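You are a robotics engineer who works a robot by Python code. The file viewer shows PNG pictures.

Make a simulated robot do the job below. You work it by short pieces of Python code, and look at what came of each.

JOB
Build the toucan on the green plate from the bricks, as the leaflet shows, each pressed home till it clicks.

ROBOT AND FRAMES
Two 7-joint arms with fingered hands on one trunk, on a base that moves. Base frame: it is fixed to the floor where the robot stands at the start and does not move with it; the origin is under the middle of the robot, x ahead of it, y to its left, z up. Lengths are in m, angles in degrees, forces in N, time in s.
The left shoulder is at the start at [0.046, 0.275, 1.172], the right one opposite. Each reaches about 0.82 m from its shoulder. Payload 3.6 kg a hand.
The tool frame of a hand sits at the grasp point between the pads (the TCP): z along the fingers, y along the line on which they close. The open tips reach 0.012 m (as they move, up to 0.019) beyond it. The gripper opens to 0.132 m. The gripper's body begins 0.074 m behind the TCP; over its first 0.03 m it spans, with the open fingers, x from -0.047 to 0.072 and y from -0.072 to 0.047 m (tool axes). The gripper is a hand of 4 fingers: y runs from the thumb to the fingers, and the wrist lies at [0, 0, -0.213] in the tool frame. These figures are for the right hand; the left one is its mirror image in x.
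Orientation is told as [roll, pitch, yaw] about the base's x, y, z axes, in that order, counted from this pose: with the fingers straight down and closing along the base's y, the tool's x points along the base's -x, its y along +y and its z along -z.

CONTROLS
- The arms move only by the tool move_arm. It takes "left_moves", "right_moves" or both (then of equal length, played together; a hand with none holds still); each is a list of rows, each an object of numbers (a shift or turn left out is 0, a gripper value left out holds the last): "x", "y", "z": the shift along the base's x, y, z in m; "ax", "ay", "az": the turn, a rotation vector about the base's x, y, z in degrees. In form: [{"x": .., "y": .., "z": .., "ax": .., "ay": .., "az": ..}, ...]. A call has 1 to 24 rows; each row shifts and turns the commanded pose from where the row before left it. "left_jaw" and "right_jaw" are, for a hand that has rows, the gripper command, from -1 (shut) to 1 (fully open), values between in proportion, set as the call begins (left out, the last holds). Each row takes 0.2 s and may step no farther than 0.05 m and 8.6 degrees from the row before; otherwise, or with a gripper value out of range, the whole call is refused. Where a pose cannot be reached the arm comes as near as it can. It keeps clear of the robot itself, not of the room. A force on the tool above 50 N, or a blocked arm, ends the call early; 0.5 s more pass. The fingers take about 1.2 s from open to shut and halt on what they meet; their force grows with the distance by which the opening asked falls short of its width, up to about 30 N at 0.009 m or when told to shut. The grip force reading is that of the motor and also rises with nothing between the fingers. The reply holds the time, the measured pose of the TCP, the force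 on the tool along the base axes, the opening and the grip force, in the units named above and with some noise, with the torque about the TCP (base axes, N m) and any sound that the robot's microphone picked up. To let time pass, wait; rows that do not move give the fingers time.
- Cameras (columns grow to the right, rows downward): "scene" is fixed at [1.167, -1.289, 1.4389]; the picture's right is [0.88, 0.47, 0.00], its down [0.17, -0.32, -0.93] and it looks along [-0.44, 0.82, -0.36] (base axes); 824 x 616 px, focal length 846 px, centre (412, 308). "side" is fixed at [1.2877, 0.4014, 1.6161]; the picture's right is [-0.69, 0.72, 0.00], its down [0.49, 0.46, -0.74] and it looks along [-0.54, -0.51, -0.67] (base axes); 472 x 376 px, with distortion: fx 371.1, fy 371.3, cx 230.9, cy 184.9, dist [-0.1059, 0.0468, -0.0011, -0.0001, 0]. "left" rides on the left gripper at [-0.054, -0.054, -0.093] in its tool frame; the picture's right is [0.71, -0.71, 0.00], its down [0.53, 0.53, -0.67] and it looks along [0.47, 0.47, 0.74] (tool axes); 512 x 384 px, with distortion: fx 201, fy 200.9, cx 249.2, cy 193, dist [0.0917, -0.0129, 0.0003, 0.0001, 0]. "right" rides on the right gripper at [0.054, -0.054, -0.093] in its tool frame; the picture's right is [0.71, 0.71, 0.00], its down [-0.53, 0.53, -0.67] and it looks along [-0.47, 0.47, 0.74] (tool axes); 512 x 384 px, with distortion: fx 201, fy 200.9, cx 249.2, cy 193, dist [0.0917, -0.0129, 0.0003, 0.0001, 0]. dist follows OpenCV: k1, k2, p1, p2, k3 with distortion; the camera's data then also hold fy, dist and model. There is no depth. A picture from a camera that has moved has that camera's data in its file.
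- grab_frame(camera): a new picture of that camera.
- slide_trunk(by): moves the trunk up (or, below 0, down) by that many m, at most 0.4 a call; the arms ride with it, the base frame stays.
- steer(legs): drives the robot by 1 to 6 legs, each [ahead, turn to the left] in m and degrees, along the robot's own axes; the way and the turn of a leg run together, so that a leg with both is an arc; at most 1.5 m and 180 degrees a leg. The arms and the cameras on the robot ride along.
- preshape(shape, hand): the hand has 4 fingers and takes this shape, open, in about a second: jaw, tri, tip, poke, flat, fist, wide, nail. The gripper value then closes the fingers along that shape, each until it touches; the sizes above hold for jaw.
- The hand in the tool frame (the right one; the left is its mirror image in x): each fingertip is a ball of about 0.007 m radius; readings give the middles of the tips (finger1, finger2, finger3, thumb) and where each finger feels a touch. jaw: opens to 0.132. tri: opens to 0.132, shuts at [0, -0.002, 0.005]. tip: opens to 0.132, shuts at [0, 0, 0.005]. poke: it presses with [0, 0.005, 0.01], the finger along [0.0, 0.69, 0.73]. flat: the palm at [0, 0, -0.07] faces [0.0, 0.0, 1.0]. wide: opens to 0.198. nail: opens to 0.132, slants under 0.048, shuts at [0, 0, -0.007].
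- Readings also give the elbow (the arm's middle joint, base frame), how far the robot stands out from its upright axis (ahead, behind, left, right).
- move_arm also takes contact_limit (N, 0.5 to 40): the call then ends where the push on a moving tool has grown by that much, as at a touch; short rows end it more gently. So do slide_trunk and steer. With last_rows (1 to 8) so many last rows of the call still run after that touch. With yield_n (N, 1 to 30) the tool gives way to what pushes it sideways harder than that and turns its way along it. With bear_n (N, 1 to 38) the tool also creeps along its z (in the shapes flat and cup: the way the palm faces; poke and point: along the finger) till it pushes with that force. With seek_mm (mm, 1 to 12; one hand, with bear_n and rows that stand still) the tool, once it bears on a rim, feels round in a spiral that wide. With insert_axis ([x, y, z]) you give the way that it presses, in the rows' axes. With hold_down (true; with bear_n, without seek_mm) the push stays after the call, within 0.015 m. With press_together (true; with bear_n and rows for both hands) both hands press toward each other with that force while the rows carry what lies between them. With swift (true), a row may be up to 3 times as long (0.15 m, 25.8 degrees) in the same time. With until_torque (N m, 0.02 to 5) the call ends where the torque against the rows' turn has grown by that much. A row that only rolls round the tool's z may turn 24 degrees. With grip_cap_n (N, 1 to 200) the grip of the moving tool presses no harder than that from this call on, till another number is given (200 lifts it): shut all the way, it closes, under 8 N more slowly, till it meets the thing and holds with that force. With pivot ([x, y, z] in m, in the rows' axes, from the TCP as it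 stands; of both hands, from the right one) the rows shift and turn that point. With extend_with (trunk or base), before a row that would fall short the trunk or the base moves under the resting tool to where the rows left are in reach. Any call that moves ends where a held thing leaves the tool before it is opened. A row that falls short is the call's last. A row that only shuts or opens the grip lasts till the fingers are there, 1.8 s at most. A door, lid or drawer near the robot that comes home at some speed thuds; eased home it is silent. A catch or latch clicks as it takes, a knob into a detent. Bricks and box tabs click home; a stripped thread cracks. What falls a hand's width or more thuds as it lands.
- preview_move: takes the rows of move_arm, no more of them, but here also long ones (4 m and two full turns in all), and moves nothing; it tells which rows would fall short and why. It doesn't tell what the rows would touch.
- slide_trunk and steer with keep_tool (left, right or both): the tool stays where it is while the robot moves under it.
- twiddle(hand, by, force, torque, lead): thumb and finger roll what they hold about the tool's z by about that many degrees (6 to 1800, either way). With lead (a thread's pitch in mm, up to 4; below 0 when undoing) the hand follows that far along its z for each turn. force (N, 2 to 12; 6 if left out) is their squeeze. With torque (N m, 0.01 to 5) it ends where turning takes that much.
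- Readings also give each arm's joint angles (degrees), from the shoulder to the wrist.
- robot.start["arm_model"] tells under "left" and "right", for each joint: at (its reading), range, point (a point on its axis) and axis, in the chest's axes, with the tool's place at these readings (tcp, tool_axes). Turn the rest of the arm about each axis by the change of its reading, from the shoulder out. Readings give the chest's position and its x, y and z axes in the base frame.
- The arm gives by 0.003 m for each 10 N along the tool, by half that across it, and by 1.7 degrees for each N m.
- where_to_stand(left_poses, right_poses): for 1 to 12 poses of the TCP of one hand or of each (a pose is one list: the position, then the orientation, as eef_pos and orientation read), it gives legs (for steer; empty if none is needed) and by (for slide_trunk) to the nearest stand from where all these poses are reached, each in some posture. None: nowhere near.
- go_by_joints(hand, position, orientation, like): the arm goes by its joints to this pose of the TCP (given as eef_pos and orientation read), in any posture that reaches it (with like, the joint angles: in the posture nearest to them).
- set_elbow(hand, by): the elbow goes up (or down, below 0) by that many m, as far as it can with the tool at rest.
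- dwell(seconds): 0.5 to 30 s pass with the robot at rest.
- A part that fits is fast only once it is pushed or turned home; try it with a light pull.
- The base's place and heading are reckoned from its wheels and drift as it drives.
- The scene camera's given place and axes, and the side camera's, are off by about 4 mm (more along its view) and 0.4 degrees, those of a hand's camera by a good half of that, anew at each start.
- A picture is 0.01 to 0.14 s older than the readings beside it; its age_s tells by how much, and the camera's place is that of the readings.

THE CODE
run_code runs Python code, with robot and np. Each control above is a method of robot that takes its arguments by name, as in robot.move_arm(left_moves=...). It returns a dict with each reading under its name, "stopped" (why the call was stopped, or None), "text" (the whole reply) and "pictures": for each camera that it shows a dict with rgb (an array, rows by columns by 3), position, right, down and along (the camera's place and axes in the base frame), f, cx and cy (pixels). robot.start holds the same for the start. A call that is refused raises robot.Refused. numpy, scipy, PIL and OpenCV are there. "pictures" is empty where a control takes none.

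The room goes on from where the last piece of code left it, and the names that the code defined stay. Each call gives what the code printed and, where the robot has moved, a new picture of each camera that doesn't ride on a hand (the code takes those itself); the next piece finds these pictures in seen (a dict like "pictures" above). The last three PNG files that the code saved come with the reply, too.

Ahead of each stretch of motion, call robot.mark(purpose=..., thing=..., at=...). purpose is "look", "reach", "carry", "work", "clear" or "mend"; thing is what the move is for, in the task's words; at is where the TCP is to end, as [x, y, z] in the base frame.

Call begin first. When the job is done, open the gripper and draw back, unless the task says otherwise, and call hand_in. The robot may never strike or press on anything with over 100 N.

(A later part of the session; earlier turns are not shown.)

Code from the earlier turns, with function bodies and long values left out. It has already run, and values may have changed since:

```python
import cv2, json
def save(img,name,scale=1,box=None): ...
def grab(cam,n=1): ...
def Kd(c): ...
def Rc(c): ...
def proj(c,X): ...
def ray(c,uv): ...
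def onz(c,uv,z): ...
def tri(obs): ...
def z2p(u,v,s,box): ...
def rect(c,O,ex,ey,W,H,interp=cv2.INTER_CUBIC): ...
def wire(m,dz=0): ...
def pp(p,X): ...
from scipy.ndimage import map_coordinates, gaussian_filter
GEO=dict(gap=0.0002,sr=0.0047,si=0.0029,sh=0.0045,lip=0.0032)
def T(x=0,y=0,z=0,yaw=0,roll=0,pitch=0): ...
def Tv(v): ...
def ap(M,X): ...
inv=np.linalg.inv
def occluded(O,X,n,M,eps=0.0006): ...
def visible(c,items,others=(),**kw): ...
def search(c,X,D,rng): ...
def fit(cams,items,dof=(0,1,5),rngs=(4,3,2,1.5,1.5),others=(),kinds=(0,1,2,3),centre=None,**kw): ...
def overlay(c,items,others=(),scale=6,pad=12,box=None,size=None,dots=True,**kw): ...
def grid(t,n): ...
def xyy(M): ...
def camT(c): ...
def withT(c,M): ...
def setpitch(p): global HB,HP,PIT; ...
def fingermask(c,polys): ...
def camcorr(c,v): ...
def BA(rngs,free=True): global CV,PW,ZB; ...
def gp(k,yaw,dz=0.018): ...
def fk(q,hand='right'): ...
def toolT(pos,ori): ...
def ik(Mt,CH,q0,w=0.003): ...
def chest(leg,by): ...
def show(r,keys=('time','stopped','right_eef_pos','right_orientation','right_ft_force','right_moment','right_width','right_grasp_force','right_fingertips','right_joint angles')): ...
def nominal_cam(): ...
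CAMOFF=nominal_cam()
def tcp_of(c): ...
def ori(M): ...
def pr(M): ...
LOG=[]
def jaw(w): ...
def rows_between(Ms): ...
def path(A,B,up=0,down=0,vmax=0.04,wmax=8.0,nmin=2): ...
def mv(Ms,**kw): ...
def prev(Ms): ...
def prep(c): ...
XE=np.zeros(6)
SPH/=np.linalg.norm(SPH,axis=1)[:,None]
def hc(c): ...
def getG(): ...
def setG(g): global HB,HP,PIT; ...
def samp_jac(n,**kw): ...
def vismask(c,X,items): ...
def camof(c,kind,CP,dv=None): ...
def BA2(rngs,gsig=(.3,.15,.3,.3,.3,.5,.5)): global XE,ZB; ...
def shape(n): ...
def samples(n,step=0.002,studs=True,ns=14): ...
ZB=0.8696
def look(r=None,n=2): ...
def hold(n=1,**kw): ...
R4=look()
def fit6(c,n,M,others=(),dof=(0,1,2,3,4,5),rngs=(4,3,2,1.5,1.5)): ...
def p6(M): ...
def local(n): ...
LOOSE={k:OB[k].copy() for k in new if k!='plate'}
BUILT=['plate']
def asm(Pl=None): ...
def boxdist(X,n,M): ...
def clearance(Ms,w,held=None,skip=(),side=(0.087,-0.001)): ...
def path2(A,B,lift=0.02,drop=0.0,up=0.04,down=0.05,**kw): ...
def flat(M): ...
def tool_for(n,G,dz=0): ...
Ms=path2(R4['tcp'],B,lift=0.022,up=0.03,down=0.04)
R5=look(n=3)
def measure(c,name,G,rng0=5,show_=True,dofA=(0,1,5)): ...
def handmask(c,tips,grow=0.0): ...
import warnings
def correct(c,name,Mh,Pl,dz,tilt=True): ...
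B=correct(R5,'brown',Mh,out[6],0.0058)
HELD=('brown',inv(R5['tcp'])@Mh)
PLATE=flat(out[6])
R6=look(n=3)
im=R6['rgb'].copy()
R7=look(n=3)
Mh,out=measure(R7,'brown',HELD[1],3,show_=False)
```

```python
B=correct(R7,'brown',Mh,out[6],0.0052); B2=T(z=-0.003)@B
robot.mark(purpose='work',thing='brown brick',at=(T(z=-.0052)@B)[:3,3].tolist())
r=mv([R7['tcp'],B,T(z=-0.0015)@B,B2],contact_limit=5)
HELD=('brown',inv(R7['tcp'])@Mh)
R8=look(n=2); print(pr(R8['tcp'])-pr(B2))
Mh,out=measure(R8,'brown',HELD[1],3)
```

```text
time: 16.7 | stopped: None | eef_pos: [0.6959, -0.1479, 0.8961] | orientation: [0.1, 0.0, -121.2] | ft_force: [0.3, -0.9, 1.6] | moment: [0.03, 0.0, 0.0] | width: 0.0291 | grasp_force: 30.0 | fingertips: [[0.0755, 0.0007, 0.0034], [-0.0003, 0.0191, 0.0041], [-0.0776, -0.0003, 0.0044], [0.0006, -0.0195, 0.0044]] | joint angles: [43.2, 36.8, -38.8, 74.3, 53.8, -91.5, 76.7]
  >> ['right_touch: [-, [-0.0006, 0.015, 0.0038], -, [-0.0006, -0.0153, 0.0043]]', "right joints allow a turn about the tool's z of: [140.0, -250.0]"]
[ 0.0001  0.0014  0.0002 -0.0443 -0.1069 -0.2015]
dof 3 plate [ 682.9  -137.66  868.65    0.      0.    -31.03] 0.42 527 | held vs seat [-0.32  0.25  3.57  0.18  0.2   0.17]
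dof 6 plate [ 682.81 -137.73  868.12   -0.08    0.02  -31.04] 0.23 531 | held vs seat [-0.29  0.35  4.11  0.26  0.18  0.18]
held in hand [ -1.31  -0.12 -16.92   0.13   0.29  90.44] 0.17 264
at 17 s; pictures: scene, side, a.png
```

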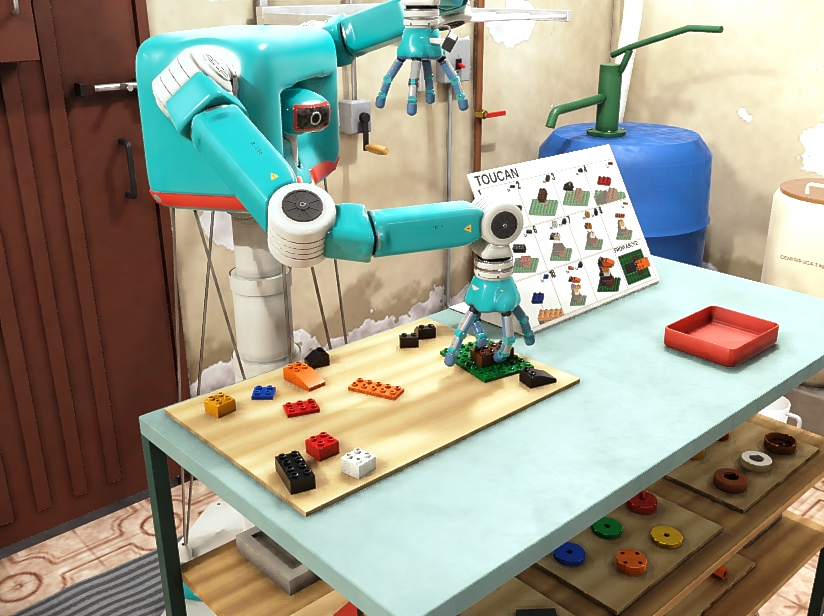

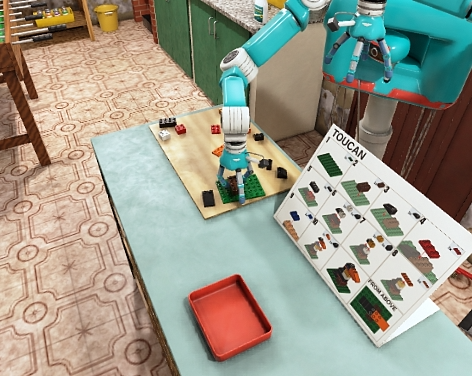

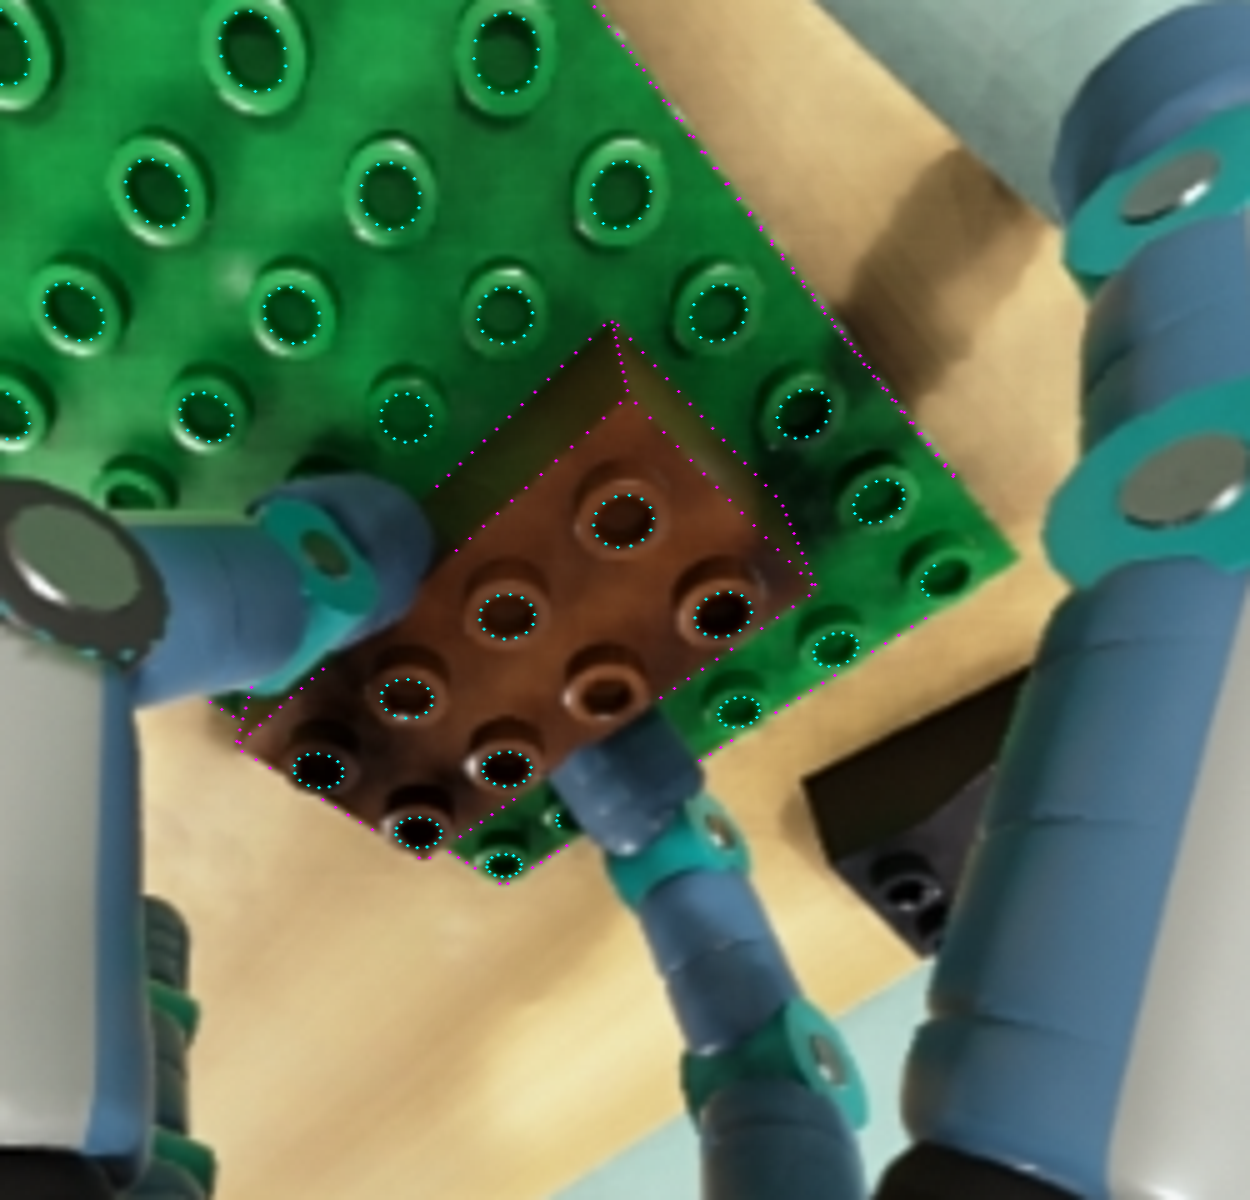

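```python
HELD=('brown',inv(R8['tcp'])@Mh)
r=hold(3,bear_n=25,seek_mm=2)
R9=look(n=2); print(pr(R9['tcp']))
Mh,out=measure(R9,'brown',HELD[1],5)
```

```text
time: 33.6 | stopped: None | eef_pos: [0.6972, -0.1471, 0.8959] | orientation: [0.1, 0.1, -121.3] | ft_force: [-0.9, -0.4, 5.6] | moment: [0.0, 0.02, 0.02] | width: 0.0296 | grasp_force: 29.1 | fingertips: [[0.0755, 0.0007, 0.0034], [0.0003, 0.0176, 0.0037], [-0.0776, -0.0003, 0.0044], [-0.0004, -0.0197, 0.0043]] | joint angles: [42.9, 36.2, -37.9, 73.8, 53.0, -91.8, 76.0]
  >> ['right_mean force: [-0.49, -0.27, 4.67]', 'right_touch: [-, [-0.0001, 0.0151, 0.0045], -, [0.0003, -0.0163, 0.0042]]', "right joints allow a turn about the tool's z of: [140.0, -250.0]", 'the right tool went since the first touch: [0.0006, -0.0008, -0.0007]']
[   0.6965   -0.1488    0.8953    0.1       0.0841 -121.2704]
dof 3 plate [ 683.19 -139.64  868.65    0.      0.    -31.17] 0.32 529 | held vs seat [-0.2   0.43  4.05  0.29 -0.81  0.2 ]
dof 6 plate [ 683.24 -139.6   868.98   -0.13    0.05  -31.17] 0.23 528 | held vs seat [-0.22  0.34  3.74  0.42 -0.86  0.19]
held in hand [ -1.29  -0.36 -16.21   0.2   -0.71  90.3 ] 0.18 253
at 34 s; pictures: scene, side, a.png
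```

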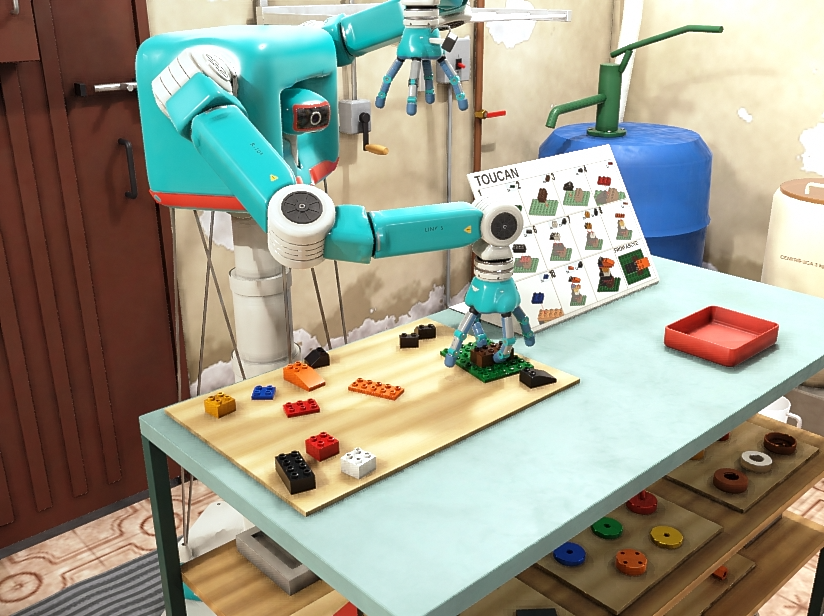

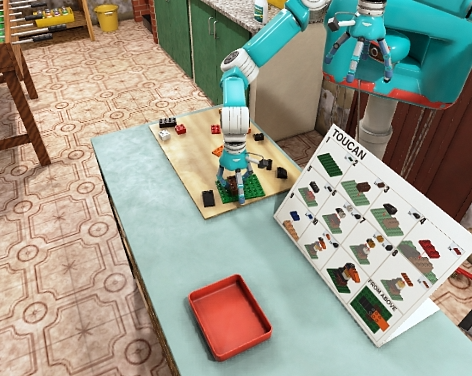

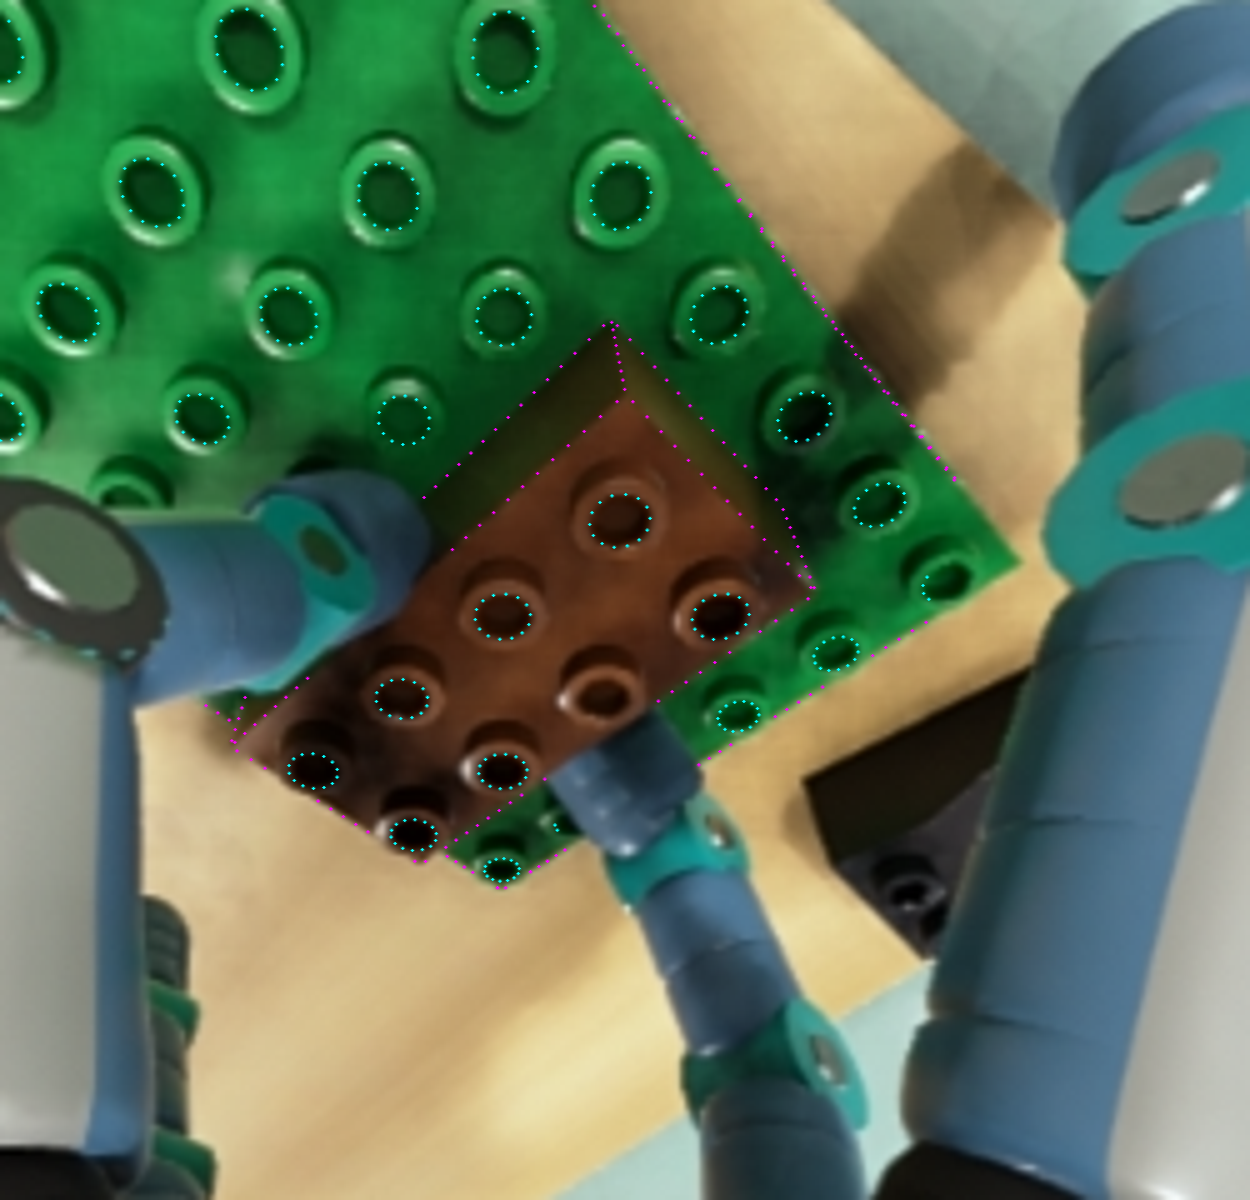

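```python
HELD=('brown',inv(R9['tcp'])@Mh)
r=hold(6,bear_n=22,insert_axis=[0,0,-1])
R10=look(n=2); print(pr(R10['tcp']))
Mh,out=measure(R10,'brown',HELD[1],5)
```

```text
time: 35.1 | stopped: None | eef_pos: [0.6971, -0.1472, 0.8903] | orientation: [0.4, 0.3, -121.2] | ft_force: [-3.8, -1.2, 20.1] | moment: [0.04, 0.08, -0.03] | width: 0.0308 | grasp_force: 30.0 | fingertips: [[0.0755, 0.0007, 0.0034], [-0.0002, 0.0176, 0.0033], [-0.0776, -0.0003, 0.0044], [-0.0004, -0.0197, 0.0043]] | joint angles: [42.7, 35.8, -38.0, 73.0, 52.6, -90.8, 75.6]
  >> ['right_mean force: [-3.44, -2.1, 16.75]', 'right_touch: [-, [0.0008, 0.0152, 0.0033], -, [-0.0001, -0.017, 0.0041]]', "right joints allow a turn about the tool's z of: [140.0, -250.0]", 'heard: click']
[   0.6967   -0.1485    0.8899    0.2722    0.3361 -121.1927]
dof 3 plate [ 683.29 -139.51  868.65    0.      0.    -31.12] 0.36 507 | held vs seat [-0.23  0.3   0.24  0.31 -0.85  0.19]
dof 6 plate [ 683.21 -139.58  868.23   -0.06    0.06  -31.15] 0.25 508 | held vs seat [-0.2   0.4   0.67  0.36 -0.91  0.21]
held in hand [ -1.    -0.42 -14.66  -0.03  -0.58  90.26] 0.19 262
at 35 s; pictures: scene, side, a.png
```

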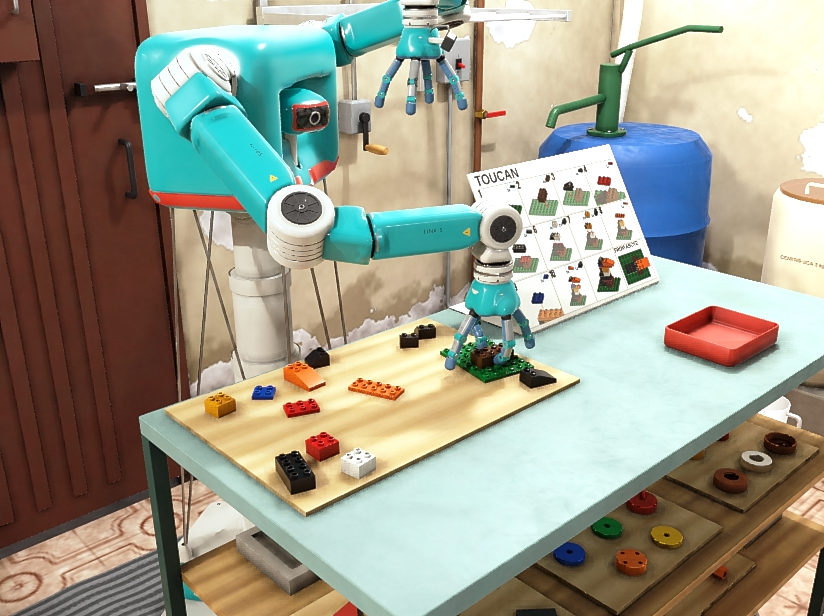

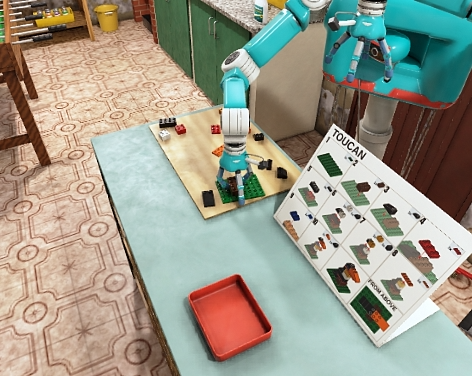

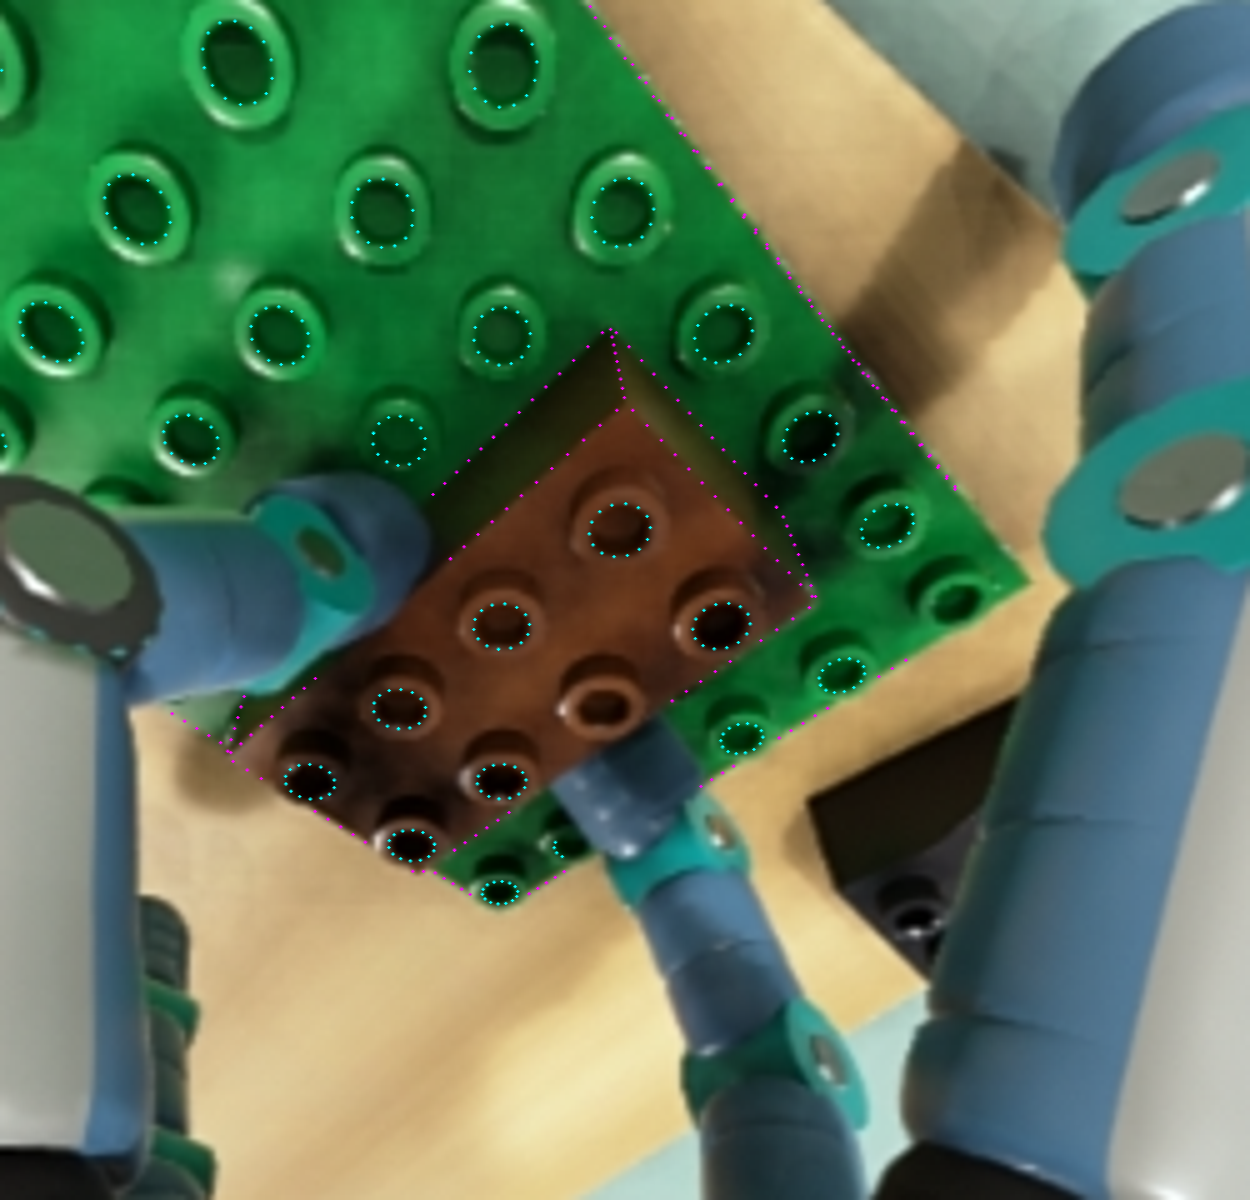

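```python
PLATE=flat(out[6]); PLATE[2,3]=ZB; BUILT.append('brown')
def grasp_pose(M,off,h,psi):
    """off: pinch point in the brick's x,y; h: ball centre over the brick's bottom; psi: hand yaw minus brick yaw"""
    v=xyy(M); p=ap(flat(M),[off[0],off[1],h+0.0058]); return toolT(p,[0,0,(v[3]+psi+180)%360-180])
def leave_and_reach(c,name,B,w,lift=0.028,up=0.02,down=0.025,go=True,thing=None,G=None,relief=0.002):
    A=c['tcp']; A1=T(z=relief)@A
    Ms=path2(A1,B,lift=lift,up=up,down=down); clearance(Ms[1:],w,side=(0.077,0.004))
    if not go: prev([A]+Ms); return
    robot.mark(purpose='clear',thing=BUILT_NAMES[BUILT[-1]],at=(T(z=lift)@A)[:3,3].tolist())
    mv([A,A1,A1],right_jaw=jaw(w))
    robot.mark(purpose='reach',thing=BUILT_NAMES[name],at=(G if G is not None else B)[:3,3].tolist())
    return mv(Ms)
BUILT_NAMES={'brown':'brown brick','slope3':'long black slope brick','redp':'red plate brick','black24':'long black brick','slopeA':'black slope brick','white':'white brick','black12':'small black brick','yellow':'yellow brick','orangep':'orange plate brick','blue':'blue plate brick','beak':'orange slope brick','slopeB':'second black slope brick'}
GR={'slope3':((0.005,0),0.0130,0)}
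G=grasp_pose(LOOSE['slope3'],*GR['slope3']); print(pr(G)); clearance([T(z=.03)@G,G],0.046,side=(0.077,0.004))
r=leave_and_reach(R10,'slope3',T(z=0.028)@G,0.046,G=G,down=0.015,up=0.015)
R11=look(n=2)
def find(c,name,rng0=6,size=700):
    oth=[(k,M) for k,M in LOOSE.items() if k!=name]+asm()
    M3,e3,m3=fit6(c,name,LOOSE[name],others=oth,dof=(0,1,5),rngs=(rng0,4,3,2,1.5))
    M4,e4,m4=fit6(c,name,M3,others=oth,dof=(0,1,2,5),rngs=(3,2,1.5,1.5))
    print('was',p6(LOOSE[name]),'\n3dof',p6(M3),round(e3,2),m3,'\n4dof',p6(M4),round(e4,2),m4)
    save(np.hstack([overlay(hc(c),[(name,M4)],oth,size=768,pad=15),cv2.resize(np.clip(c['rgb'],0,255).astype(np.uint8),(1024,768),interpolation=cv2.INTER_CUBIC)]),'a.png')
    return M4
M=find(R11,'slope3')
```

```text
[   0.7797   -0.1724    0.8884    0.        0.     -126.0655]
clearances <12mm: ['pinch-slope3 7.4', 'pinch-plate -0.2']
clearances <12mm: []
time: 36.0 | stopped: None | eef_pos: [0.6976, -0.1472, 0.8873] | orientation: [0.0, 0.2, -121.2] | ft_force: [-1.8, -0.2, 10.6] | moment: [0.06, 0.13, -0.03] | width: 0.0416 | grasp_force: 0.0 | fingertips: [[0.0774, -0.0003, 0.0028], [-0.0003, 0.0212, 0.0027], [-0.0793, -0.0001, 0.0026], [0.0, -0.0215, 0.0019]] | joint angles: [42.6, 35.7, -38.0, 72.7, 52.6, -90.8, 75.4]
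  >> ['right_touch: [-, [-0.0038, 0.0191, 0.0094], -, [-0.0024, -0.0214, 0.0093]]', "right joints allow a turn about the tool's z of: [140.0, -250.0]"]
time: 37.4 | stopped: None | eef_pos: [0.7774, -0.1717, 0.9065] | orientation: [-0.5, -0.2, -126.1] | ft_force: [0.9, 0.9, -1.4] | moment: [0.02, 0.02, 0.01] | width: 0.0465 | grasp_force: 0.0 | fingertips: [[0.0962, -0.0007, -0.0094], [0.0007, 0.0289, 0.0053], [-0.0912, 0.0004, -0.0055], [-0.0007, -0.0306, 0.005]] | joint angles: [56.7, 30.0, -36.4, 40.0, 53.5, -85.5, 61.7]
  >> ["right joints allow a turn about the tool's z of: [120.0, -230.0]"]
was [ 782.66 -168.4   869.6     0.      0.   -126.07] 
3dof [ 782.17 -168.43  869.6     0.      0.   -126.31] 0.28 150 
4dof [ 781.86 -170.09  867.36    0.      0.   -126.02] 0.1 148
at 37 s; pictures: scene, side, a.png
```

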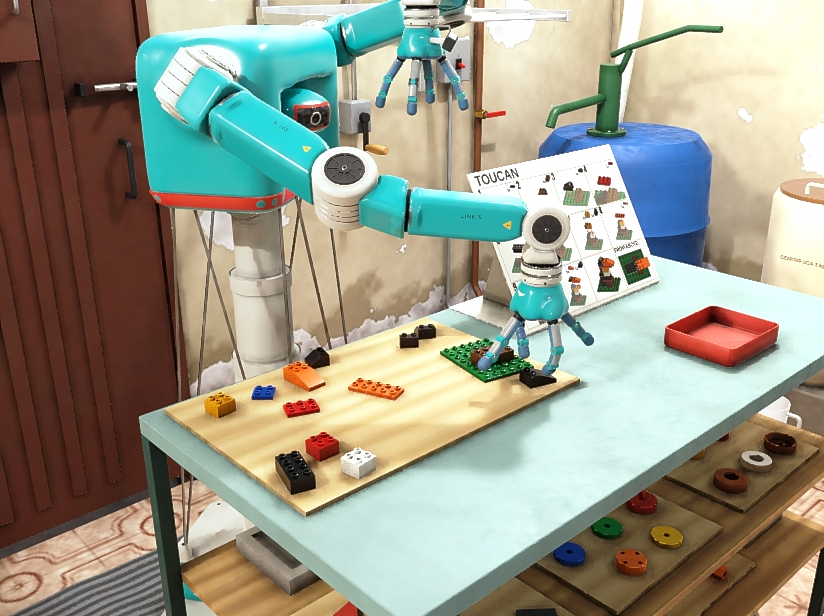

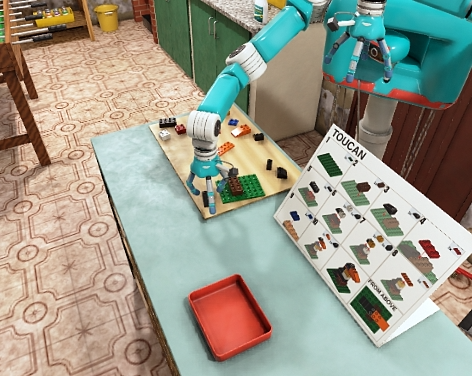

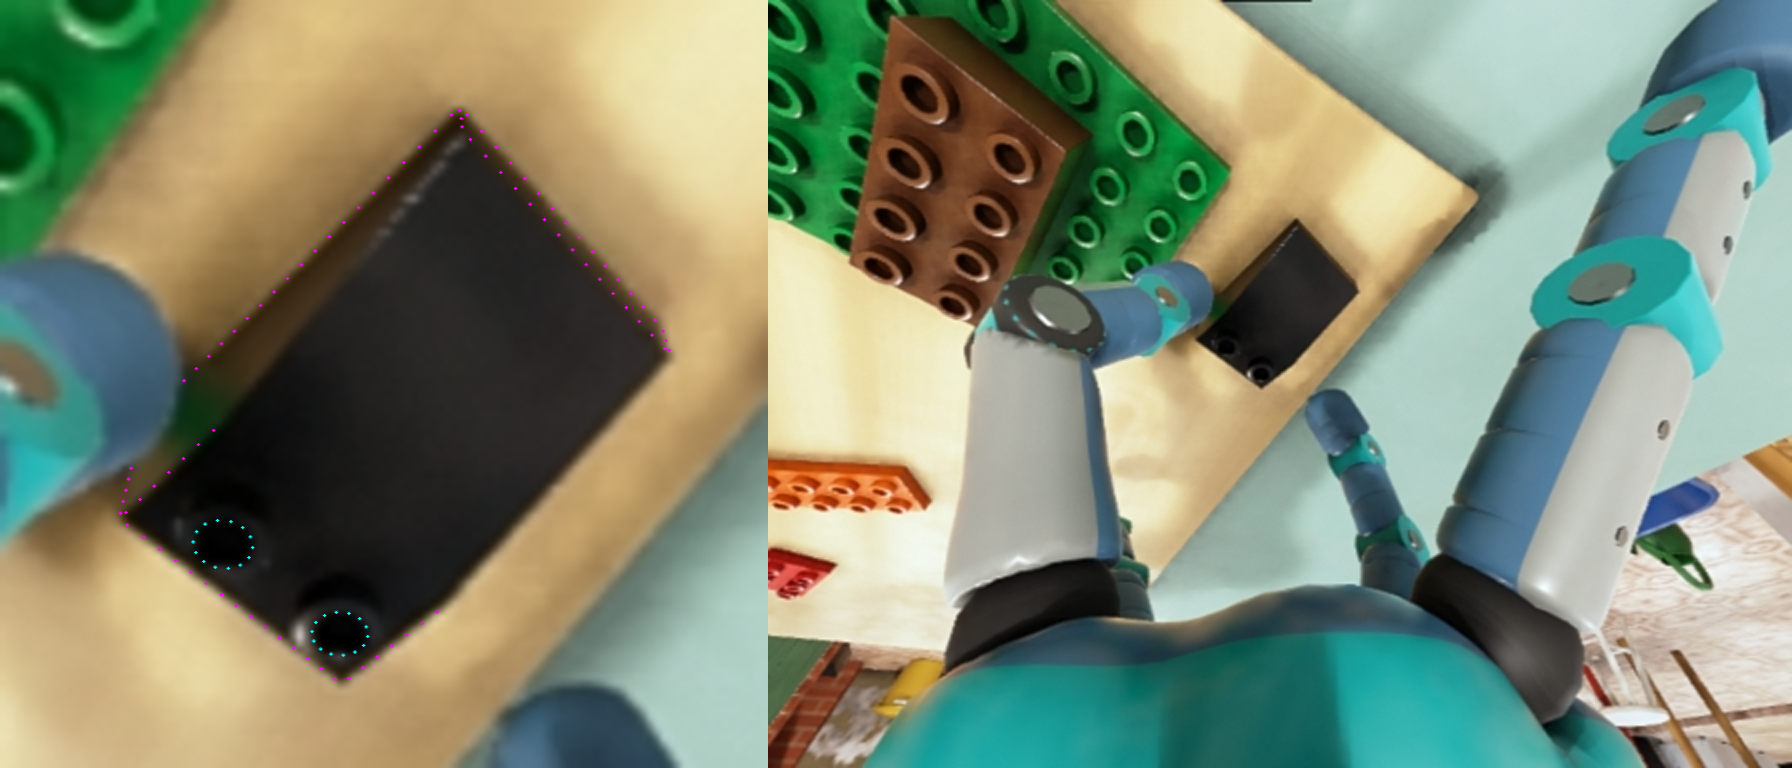

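```python
def grip(c,name,M,close=True,**kw):
    global HELD
    G=grasp_pose(M,*GR[name]); A=c['tcp']
    oa=ori(A); og=ori(G); G=toolT(G[:3,3],[0,0,oa[2]+(og[2]-oa[2]+180)%360-180])
    Ms=path(A,G,down=0.012,vmax=0.012,nmin=3); r=mv(Ms,**kw)
    c1=look(n=1); M1,e,m=fit6(c1,name,M,dof=(0,1,2,5)); rel=p6(inv(grasp_pose(M1,*GR[name]))@c1['tcp']); print('tool vs wanted (tool axes)',rel,round(e,2),m)
    if close and np.abs(rel[:3]).max()<2.5 and e<.5: return shut(name,M1)
    return c1,M1
def shut(name,M1,**kw):
    global HELD
    r=hold(right_jaw=-1,**kw); c2=look(n=2); M2,e,m=fit6(c2,name,M1)
    HELD=(name,inv(c2['tcp'])@M2); print('in hand',p6(np.diag([-1,1,-1,1])@HELD[1]),round(e,2),m)
    save(overlay(hc(c2),[(name,M2)],size=700,pad=25),'a.png'); LOOSE.pop(name,None)
    return c2,M2
c,M=grip(R11,'slope3',M)
```

```text
time: 38.5 | stopped: None | eef_pos: [0.7801, -0.1734, 0.8865] | orientation: [0.2, -0.1, -126.0] | ft_force: [0.9, 0.3, -0.5] | moment: [0.03, 0.01, -0.01] | width: 0.0465 | grasp_force: 0.1 | fingertips: [[0.0962, -0.0007, -0.0094], [0.0007, 0.0289, 0.0053], [-0.0912, 0.0004, -0.0055], [-0.0007, -0.0306, 0.005]] | joint angles: [56.3, 28.5, -36.7, 36.6, 52.6, -82.1, 60.2]
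  >> ["right joints allow a turn about the tool's z of: [120.0, -230.0]"]
tool vs wanted (tool axes) [ 0.32  0.98  0.31 -0.2   0.02  0.25] 0.1 155
time: 40.2 | stopped: None | eef_pos: [0.78, -0.1737, 0.8864] | orientation: [0.2, -0.1, -126.0] | ft_force: [-0.9, -0.1, 0.2] | moment: [-0.04, -0.01, 0.01] | width: 0.0295 | grasp_force: 30.0 | fingertips: [[0.0858, 0.0, -0.0019], [0.0005, 0.0203, 0.0037], [-0.0867, -0.0004, -0.0009], [0.0008, -0.0179, 0.0039]] | joint angles: [56.2, 28.5, -36.7, 36.7, 52.6, -82.1, 60.3]
  >> ['right_mean force: [0.1, 0.03, 0.25]', 'right_touch: [-, [-0.0001, 0.0169, 0.0037], -, [-0.0003, -0.0153, 0.0041]]', "right joints allow a turn about the tool's z of: [120.0, -230.0]"]
in hand [ -4.56  -0.2  -16.36   0.36 -11.62   0.78] 0.15 104
at 40 s; pictures: scene, side, a.png
```

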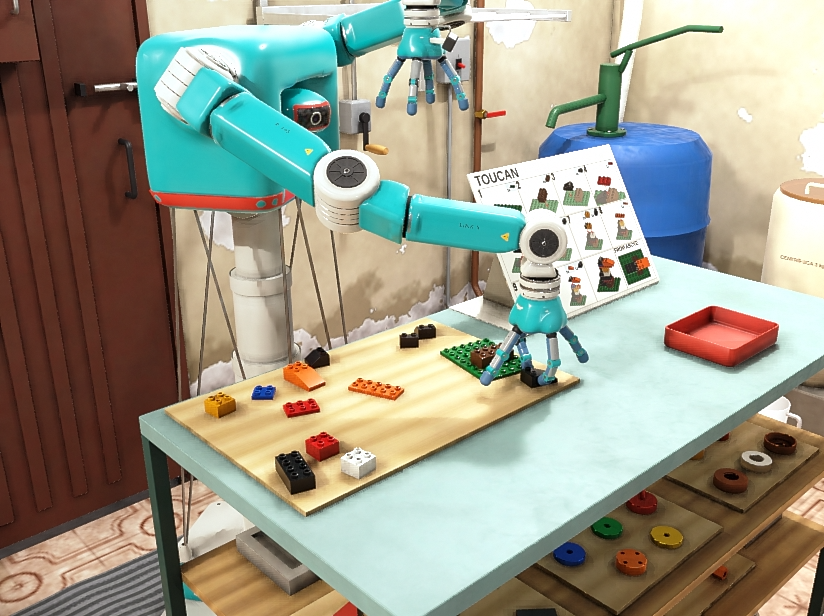

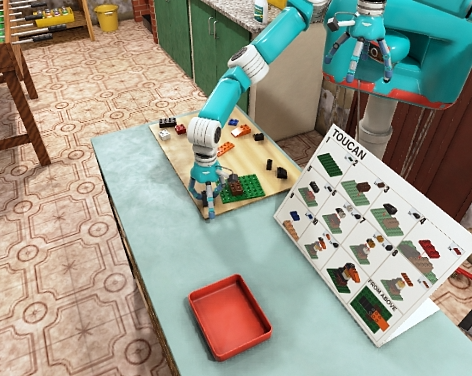

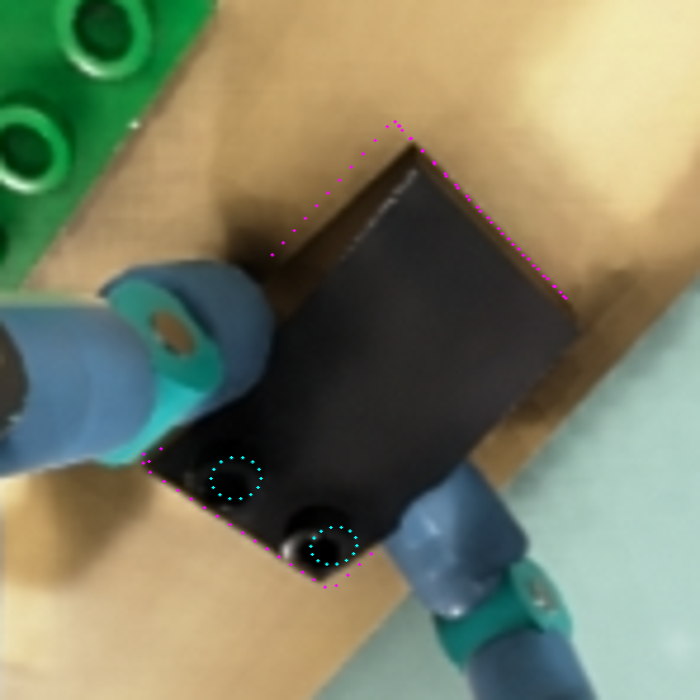

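```python
R12=c; Mg=M
def bright(c):
    d=dict(c); d['rgb']=255*(np.clip(c['rgb'],0,255)/255)**0.5; return d
M4,e,m=fit6(R11,'slope3',T(.78186,-.17009,.86736,-126.02),dof=(0,1,2,5),rngs=(2,1.5))
# far top edge of the slope, clicked in the earlier tile
X,D_,k_=visible(hc(R11),[('slope3',M4)]); uv=proj(hc(R11),X); mm=(uv.min(0)+uv.max(0))/2; rr=(uv.max(0)-uv.min(0)).max()/2+15; box=[int(mm[0]-rr),int(mm[1]-rr)]; sc=768/int(2*rr)
for (u,v),side in [((440,612),1),((462,585),1),((520,520),1),((600,432),1),((670,356),1),((466,137),-1),((410,200),-1),((380,238),-1),((300,335),-1),((240,412),-1)]:
    d=ray(hc(R11),z2p(u,v,sc,box))[0]; o=ap(inv(M4),hc(R11)['position']); d=inv(M4)[:3,:3]@d; t=(side*0.0157-o[1])/d[1]; print(side,((o+t*d)*1e3).round(1))
save(np.hstack([overlay(bright(hc(R11)),[('slope3',M4)],size=768,pad=15),overlay(bright(hc(R12)),[('slope3',Mg)],size=768,pad=15,dots=False)]),'a.png')
```

```text
1 [ 8.8 15.7 19.1]
1 [ 5.5 15.7 17.4]
1 [-2.9 15.7 14. ]
1 [-14.   15.7   9.7]
1 [-23.4  15.7   6.2]
-1 [-23.9 -15.7   8.7]
-1 [-17.  -15.7  10.3]
-1 [-13.2 -15.7  12.2]
-1 [ -2.9 -15.7  16.4]
-1 [  5.  -15.7  20.5]
at 40 s; pictures: a.png
```

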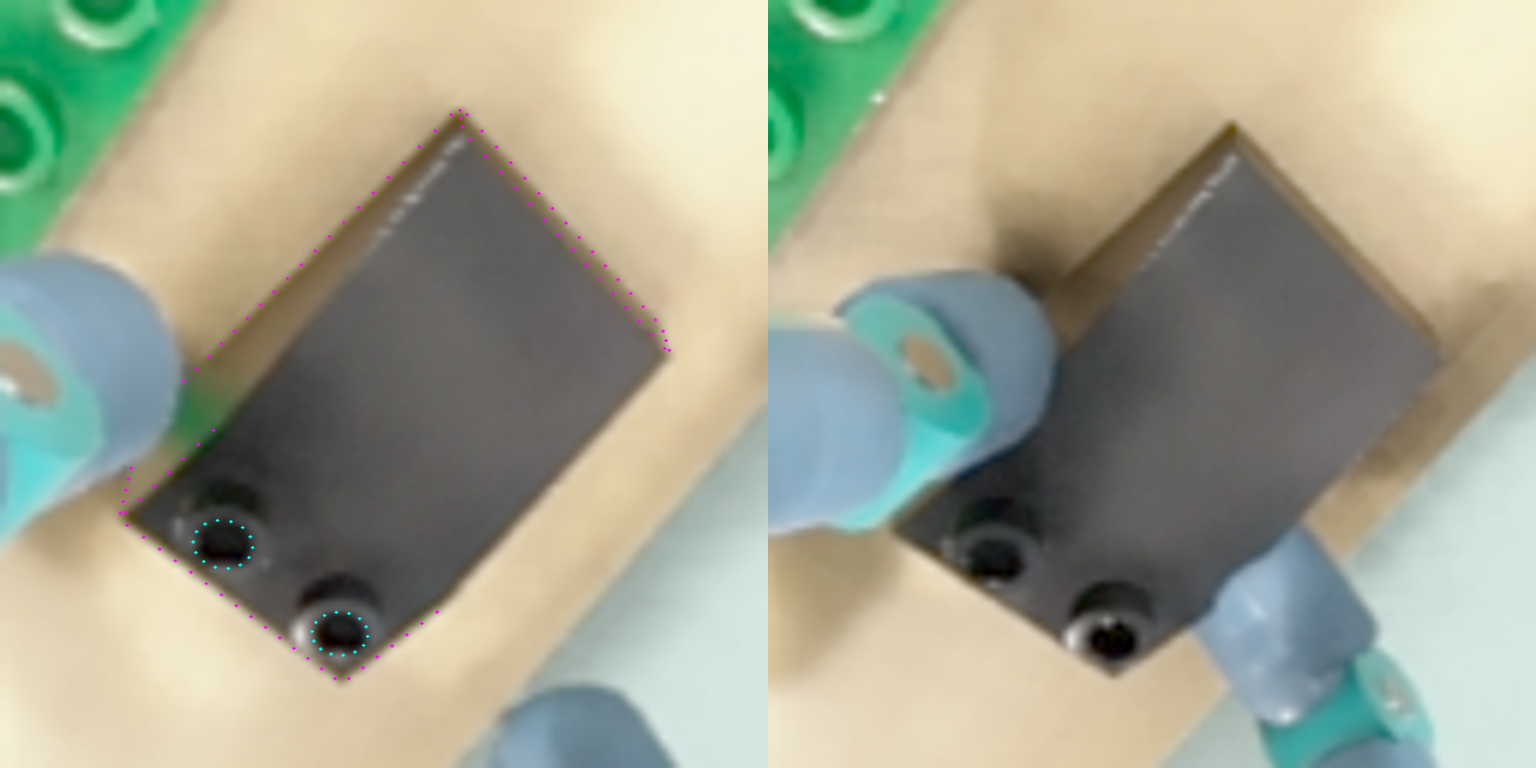

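```python
def samples(n,step=0.002,studs=True,ns=14):
    s=shape(n); P=[];Tn=[];kind=[]; prof=s['prof']; b=s['b']
    def seg(p,q,k):
        p=np.array(p,float);q=np.array(q,float);L=np.linalg.norm(q-p); m=max(1,int(L/step))
        for t in (np.arange(m)+.5)/m: P.append(p+(q-p)*t);Tn.append((q-p)/L);kind.append(k)
    for i,p in enumerate(prof):
        q=prof[(i+1)%len(prof)]
        for y in(-b,b): seg((p[0],y,p[1]),(q[0],y,q[1]),3 if i==0 else 0)
        seg((p[0],-b,p[1]),(p[0],b,p[1]),3 if i<2 else 0)
    if studs:
        for c in s['studs']:
            for a in np.arange(ns)*2*np.pi/ns:
                P.append(c+[GEO['si']*np.cos(a),GEO['si']*np.sin(a),GEO['sh']]);Tn.append([-np.sin(a),np.cos(a),0]);kind.append(2)
    return np.array(P),np.array(Tn),np.array(kind)
def prep(c):
    im=255*((np.clip(c['rgb'],0,255)+4)/259)**0.65
    c['g']=[gaussian_filter(np.asarray(im[...,i],float),0.4) for i in range(3)]; return c
def coarse(c,items,others=(),R=7):
    X,D,k=visible(c,items,others,step=0.0015); uv=proj(c,X); t=proj(c,X+D*1e-4)-uv; t/=np.linalg.norm(t,axis=1)[:,None]+1e-12; nr=np.c_[-t[:,1],t[:,0]]
    gs=[np.gradient(gaussian_filter(g,.6)) for g in c['g']]; best=(-1,None)
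    for du in np.arange(-R,R+.1,.7):
        for dv in np.arange(-R,R+.1,.7):
            q=[uv[:,1]+dv,uv[:,0]+du]; G=np.sqrt(sum((map_coordinates(gx,q,order=1)*nr[:,0]+map_coordinates(gy,q,order=1)*nr[:,1])**2 for gy,gx in gs))
            s=np.sqrt(np.minimum(G,25)).mean()
            if s>best[0]: best=(s,(du,dv))
    m=X.mean(0); d=(m-c['position'])@c['along']; du,dv=best[1]
    v=ray(c,proj(c,m)[0]+[du,dv])[0]; return T(*(c['position']+v*np.linalg.norm(m-c['position'])-m))
def fit6(c,n,M,others=(),dof=(0,1,2,3,4,5),rngs=(2,1.5,1.5),R=6):
    cc=hc(c); ce=lambda M:ap(M,[0,0,shape(n)['H']/2])
    if R: M=coarse(cc,[(n,M)],others,R)@M
    D,e,m=fit([cc],[(n,M)],dof=[d for d in dof if d not in(3,4)],others=others,rngs=(2.5,2),step=0.0012,centre=ce(M)); M=D@M
    D,e,m=fit([cc],[(n,M)],dof=dof,others=others,rngs=rngs,step=0.0012,centre=ce(M)); return D@M,e,m
prep(R12); prep(R11)
M0=R12['tcp']@np.diag([-1,1,-1,1])@T(-.005,0,-.0175)
for dof in((0,1,2,5),(0,1,2,3,4,5)):
    M,e,m=fit6(R12,'slope3',M0,dof=dof); print(p6(np.diag([-1,1,-1,1])@inv(R12['tcp'])@M),round(e,2),m)
HELD=('slope3',inv(R12['tcp'])@M)
save(overlay(bright(hc(R12)),[('slope3',M)],size=768,pad=15),'a.png')
D,e,m=fit([hc(R11)],asm(),dof=(0,1,2,5),rngs=(5,3,2,1.5)); print(p6(D@PLATE),p6(PLATE),e,m)
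B=tool_for('slope3',HELD[1],0.012); print(pr(B))
Ms=path2(R12['tcp'],B,lift=0.03,drop=0.012,up=0.025,down=0.025); print(len(Ms)); clearance(Ms,0.03,HELD,side=(.077,.004)); prev(Ms)
```

```text
[ -5.     1.67 -16.9    0.     0.     0.58] 0.2 146
[ -5.16   1.61 -16.75   0.08   0.83   0.71] 0.14 147
[ 682.84 -139.14  867.4     0.      0.    -31.26] [ 683.21 -139.58  869.6     0.      0.    -31.15] 0.2786429758066265 457
[  0.666   -0.1311   0.9048  -0.074   -0.8276 -31.8604]
17
clearances <12mm: ['pinch-plate 6.7', 'held-plate 8.3', 'held-brown 0.8']
every row is in reach
right fingertips at the last pose, as now bent (base frame): [[0.593, -0.087, 0.904], [0.677, -0.115, 0.9], [0.74, -0.177, 0.906], [0.657, -0.147, 0.899]]
at 40 s; pictures: scene, side, a.png
```

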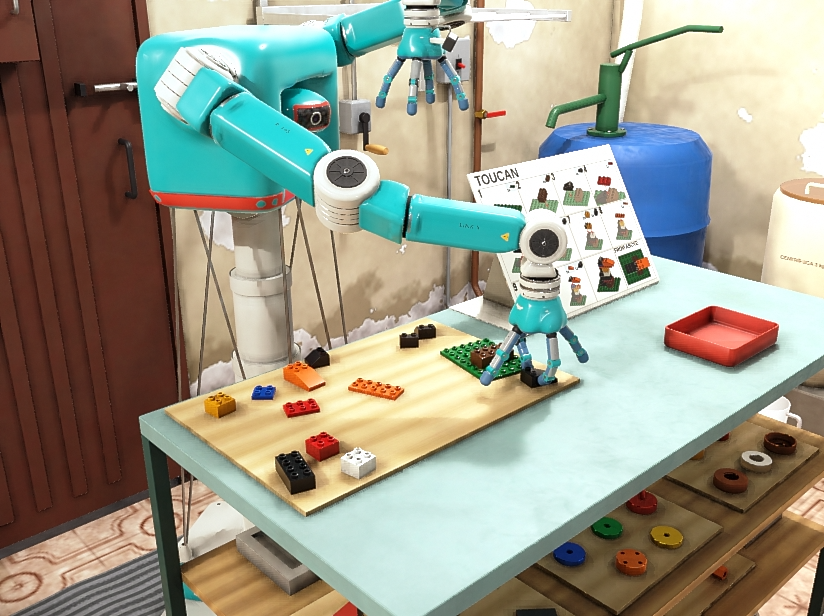

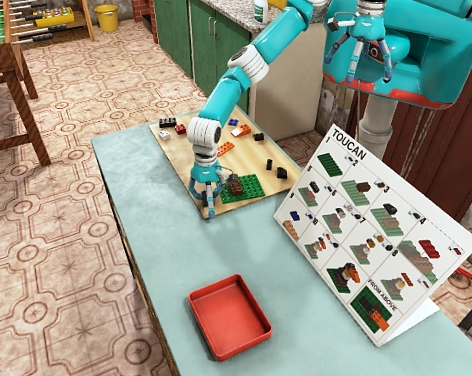

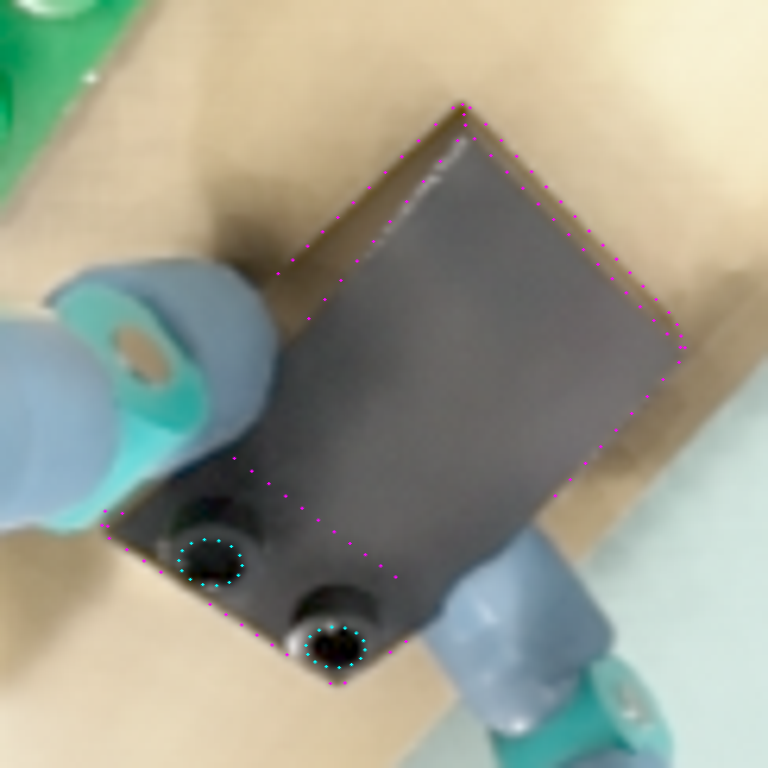

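```python
def plate_vec(v): return PLATE[:3,:3]@np.array(v,float)
def carry(c,name,dz=0.012,side=(0,0),lift=0.03,drop=0.012,up=0.025,down=0.025,go=True):
    seat=tool_for(name,HELD[1]); B=T(*plate_vec([side[0],side[1],dz]))@seat
    Ms=path2(c['tcp'],B,lift=lift,drop=drop,up=up,down=down); print('rows',len(Ms)-1,pr(B)); clearance(Ms,0.03,HELD,side=(.077,.004)); clearance(Ms,0.03,None,side=(.097,-.009))
    if not go: prev(Ms); return
    robot.mark(purpose='carry',thing=BUILT_NAMES[name],at=seat[:3,3].tolist())
    mv(Ms); return look(n=3)
def measure(c,name,G=None,R=5,show_=True):
    global HELD
    cc=hc(c); Mh,e,m=fit6(c,name,c['tcp']@(HELD[1] if G is None else G),R=R,others=[]); oth=[(name,Mh)]
    Pl=coarse(cc,asm(),oth,6)@PLATE; ce=(Pl@local(name))[:3,3]; out={}
    for dof in ((0,1,2,5),(0,1,2,3,4,5)):
        D,e2,m2=fit([cc],asm(Pl),dof=dof,others=oth,rngs=(3,2,1.5,1.5) if len(dof)==4 else (2,1.5),step=0.0015,centre=ce); Pl=D@Pl
        rel=inv(Pl@local(name))@Mh; out[len(dof)]=Pl
        print('dof',len(dof),'plate',p6(Pl),round(e2,2),m2,'| held vs seat',p6(rel))
    HELD=(name,inv(c['tcp'])@Mh)
    print('held in hand',p6(np.diag([-1,1,-1,1])@HELD[1]),round(e,2),m)
    if show_: save(overlay(bright(cc),asm(out[6])+[(name,Mh)],box=[150,50,400,290],scale=4.5,step=0.002),'a.png')
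    return Mh,out[6]
c=carry(R12,'slope3',side=(-0.004,0))
Mh,Pl=measure(c,'slope3')
```

```text
rows 16 [  0.6626  -0.129    0.9048  -0.074   -0.8276 -31.8604]
clearances <12mm: ['pinch-plate 6.7', 'held-plate 8.3', 'held-brown 4.7']
clearances <12mm: ['pinch-plate 6.7']
time: 43.9 | stopped: None | eef_pos: [0.6635, -0.1306, 0.9043] | orientation: [-0.2, -0.7, -31.6] | ft_force: [0.9, 0.5, -0.1] | moment: [-0.01, -0.04, 0.03] | width: 0.0295 | grasp_force: 30.0 | fingertips: [[0.0753, 0.0003, 0.0043], [0.0005, 0.0203, 0.0037], [-0.0841, 0.0003, -0.0001], [0.0008, -0.0179, 0.0039]] | joint angles: [45.7, 42.2, -49.2, 84.4, 60.3, -89.0, -1.7]
  >> ['right_touch: [-, [-0.0002, 0.0173, 0.004], -, [0.0001, -0.0138, 0.0036]]', "right joints allow a turn about the tool's z of: [220.0, -170.0]"]
dof 4 plate [ 685.18 -137.5   868.49    0.      0.    -31.06] 0.43 614 | held vs seat [-2.38 -2.9  12.2  -0.17  0.76  0.17]
dof 6 plate [ 685.11 -137.54  868.57   -0.18    0.01  -31.09] 0.42 617 | held vs seat [-2.35 -2.9  12.1   0.01  0.75  0.2 ]
held in hand [ -5.28   1.74 -16.55  -0.     1.45   0.77] 0.25 149
at 44 s; pictures: scene, side, a.png
```

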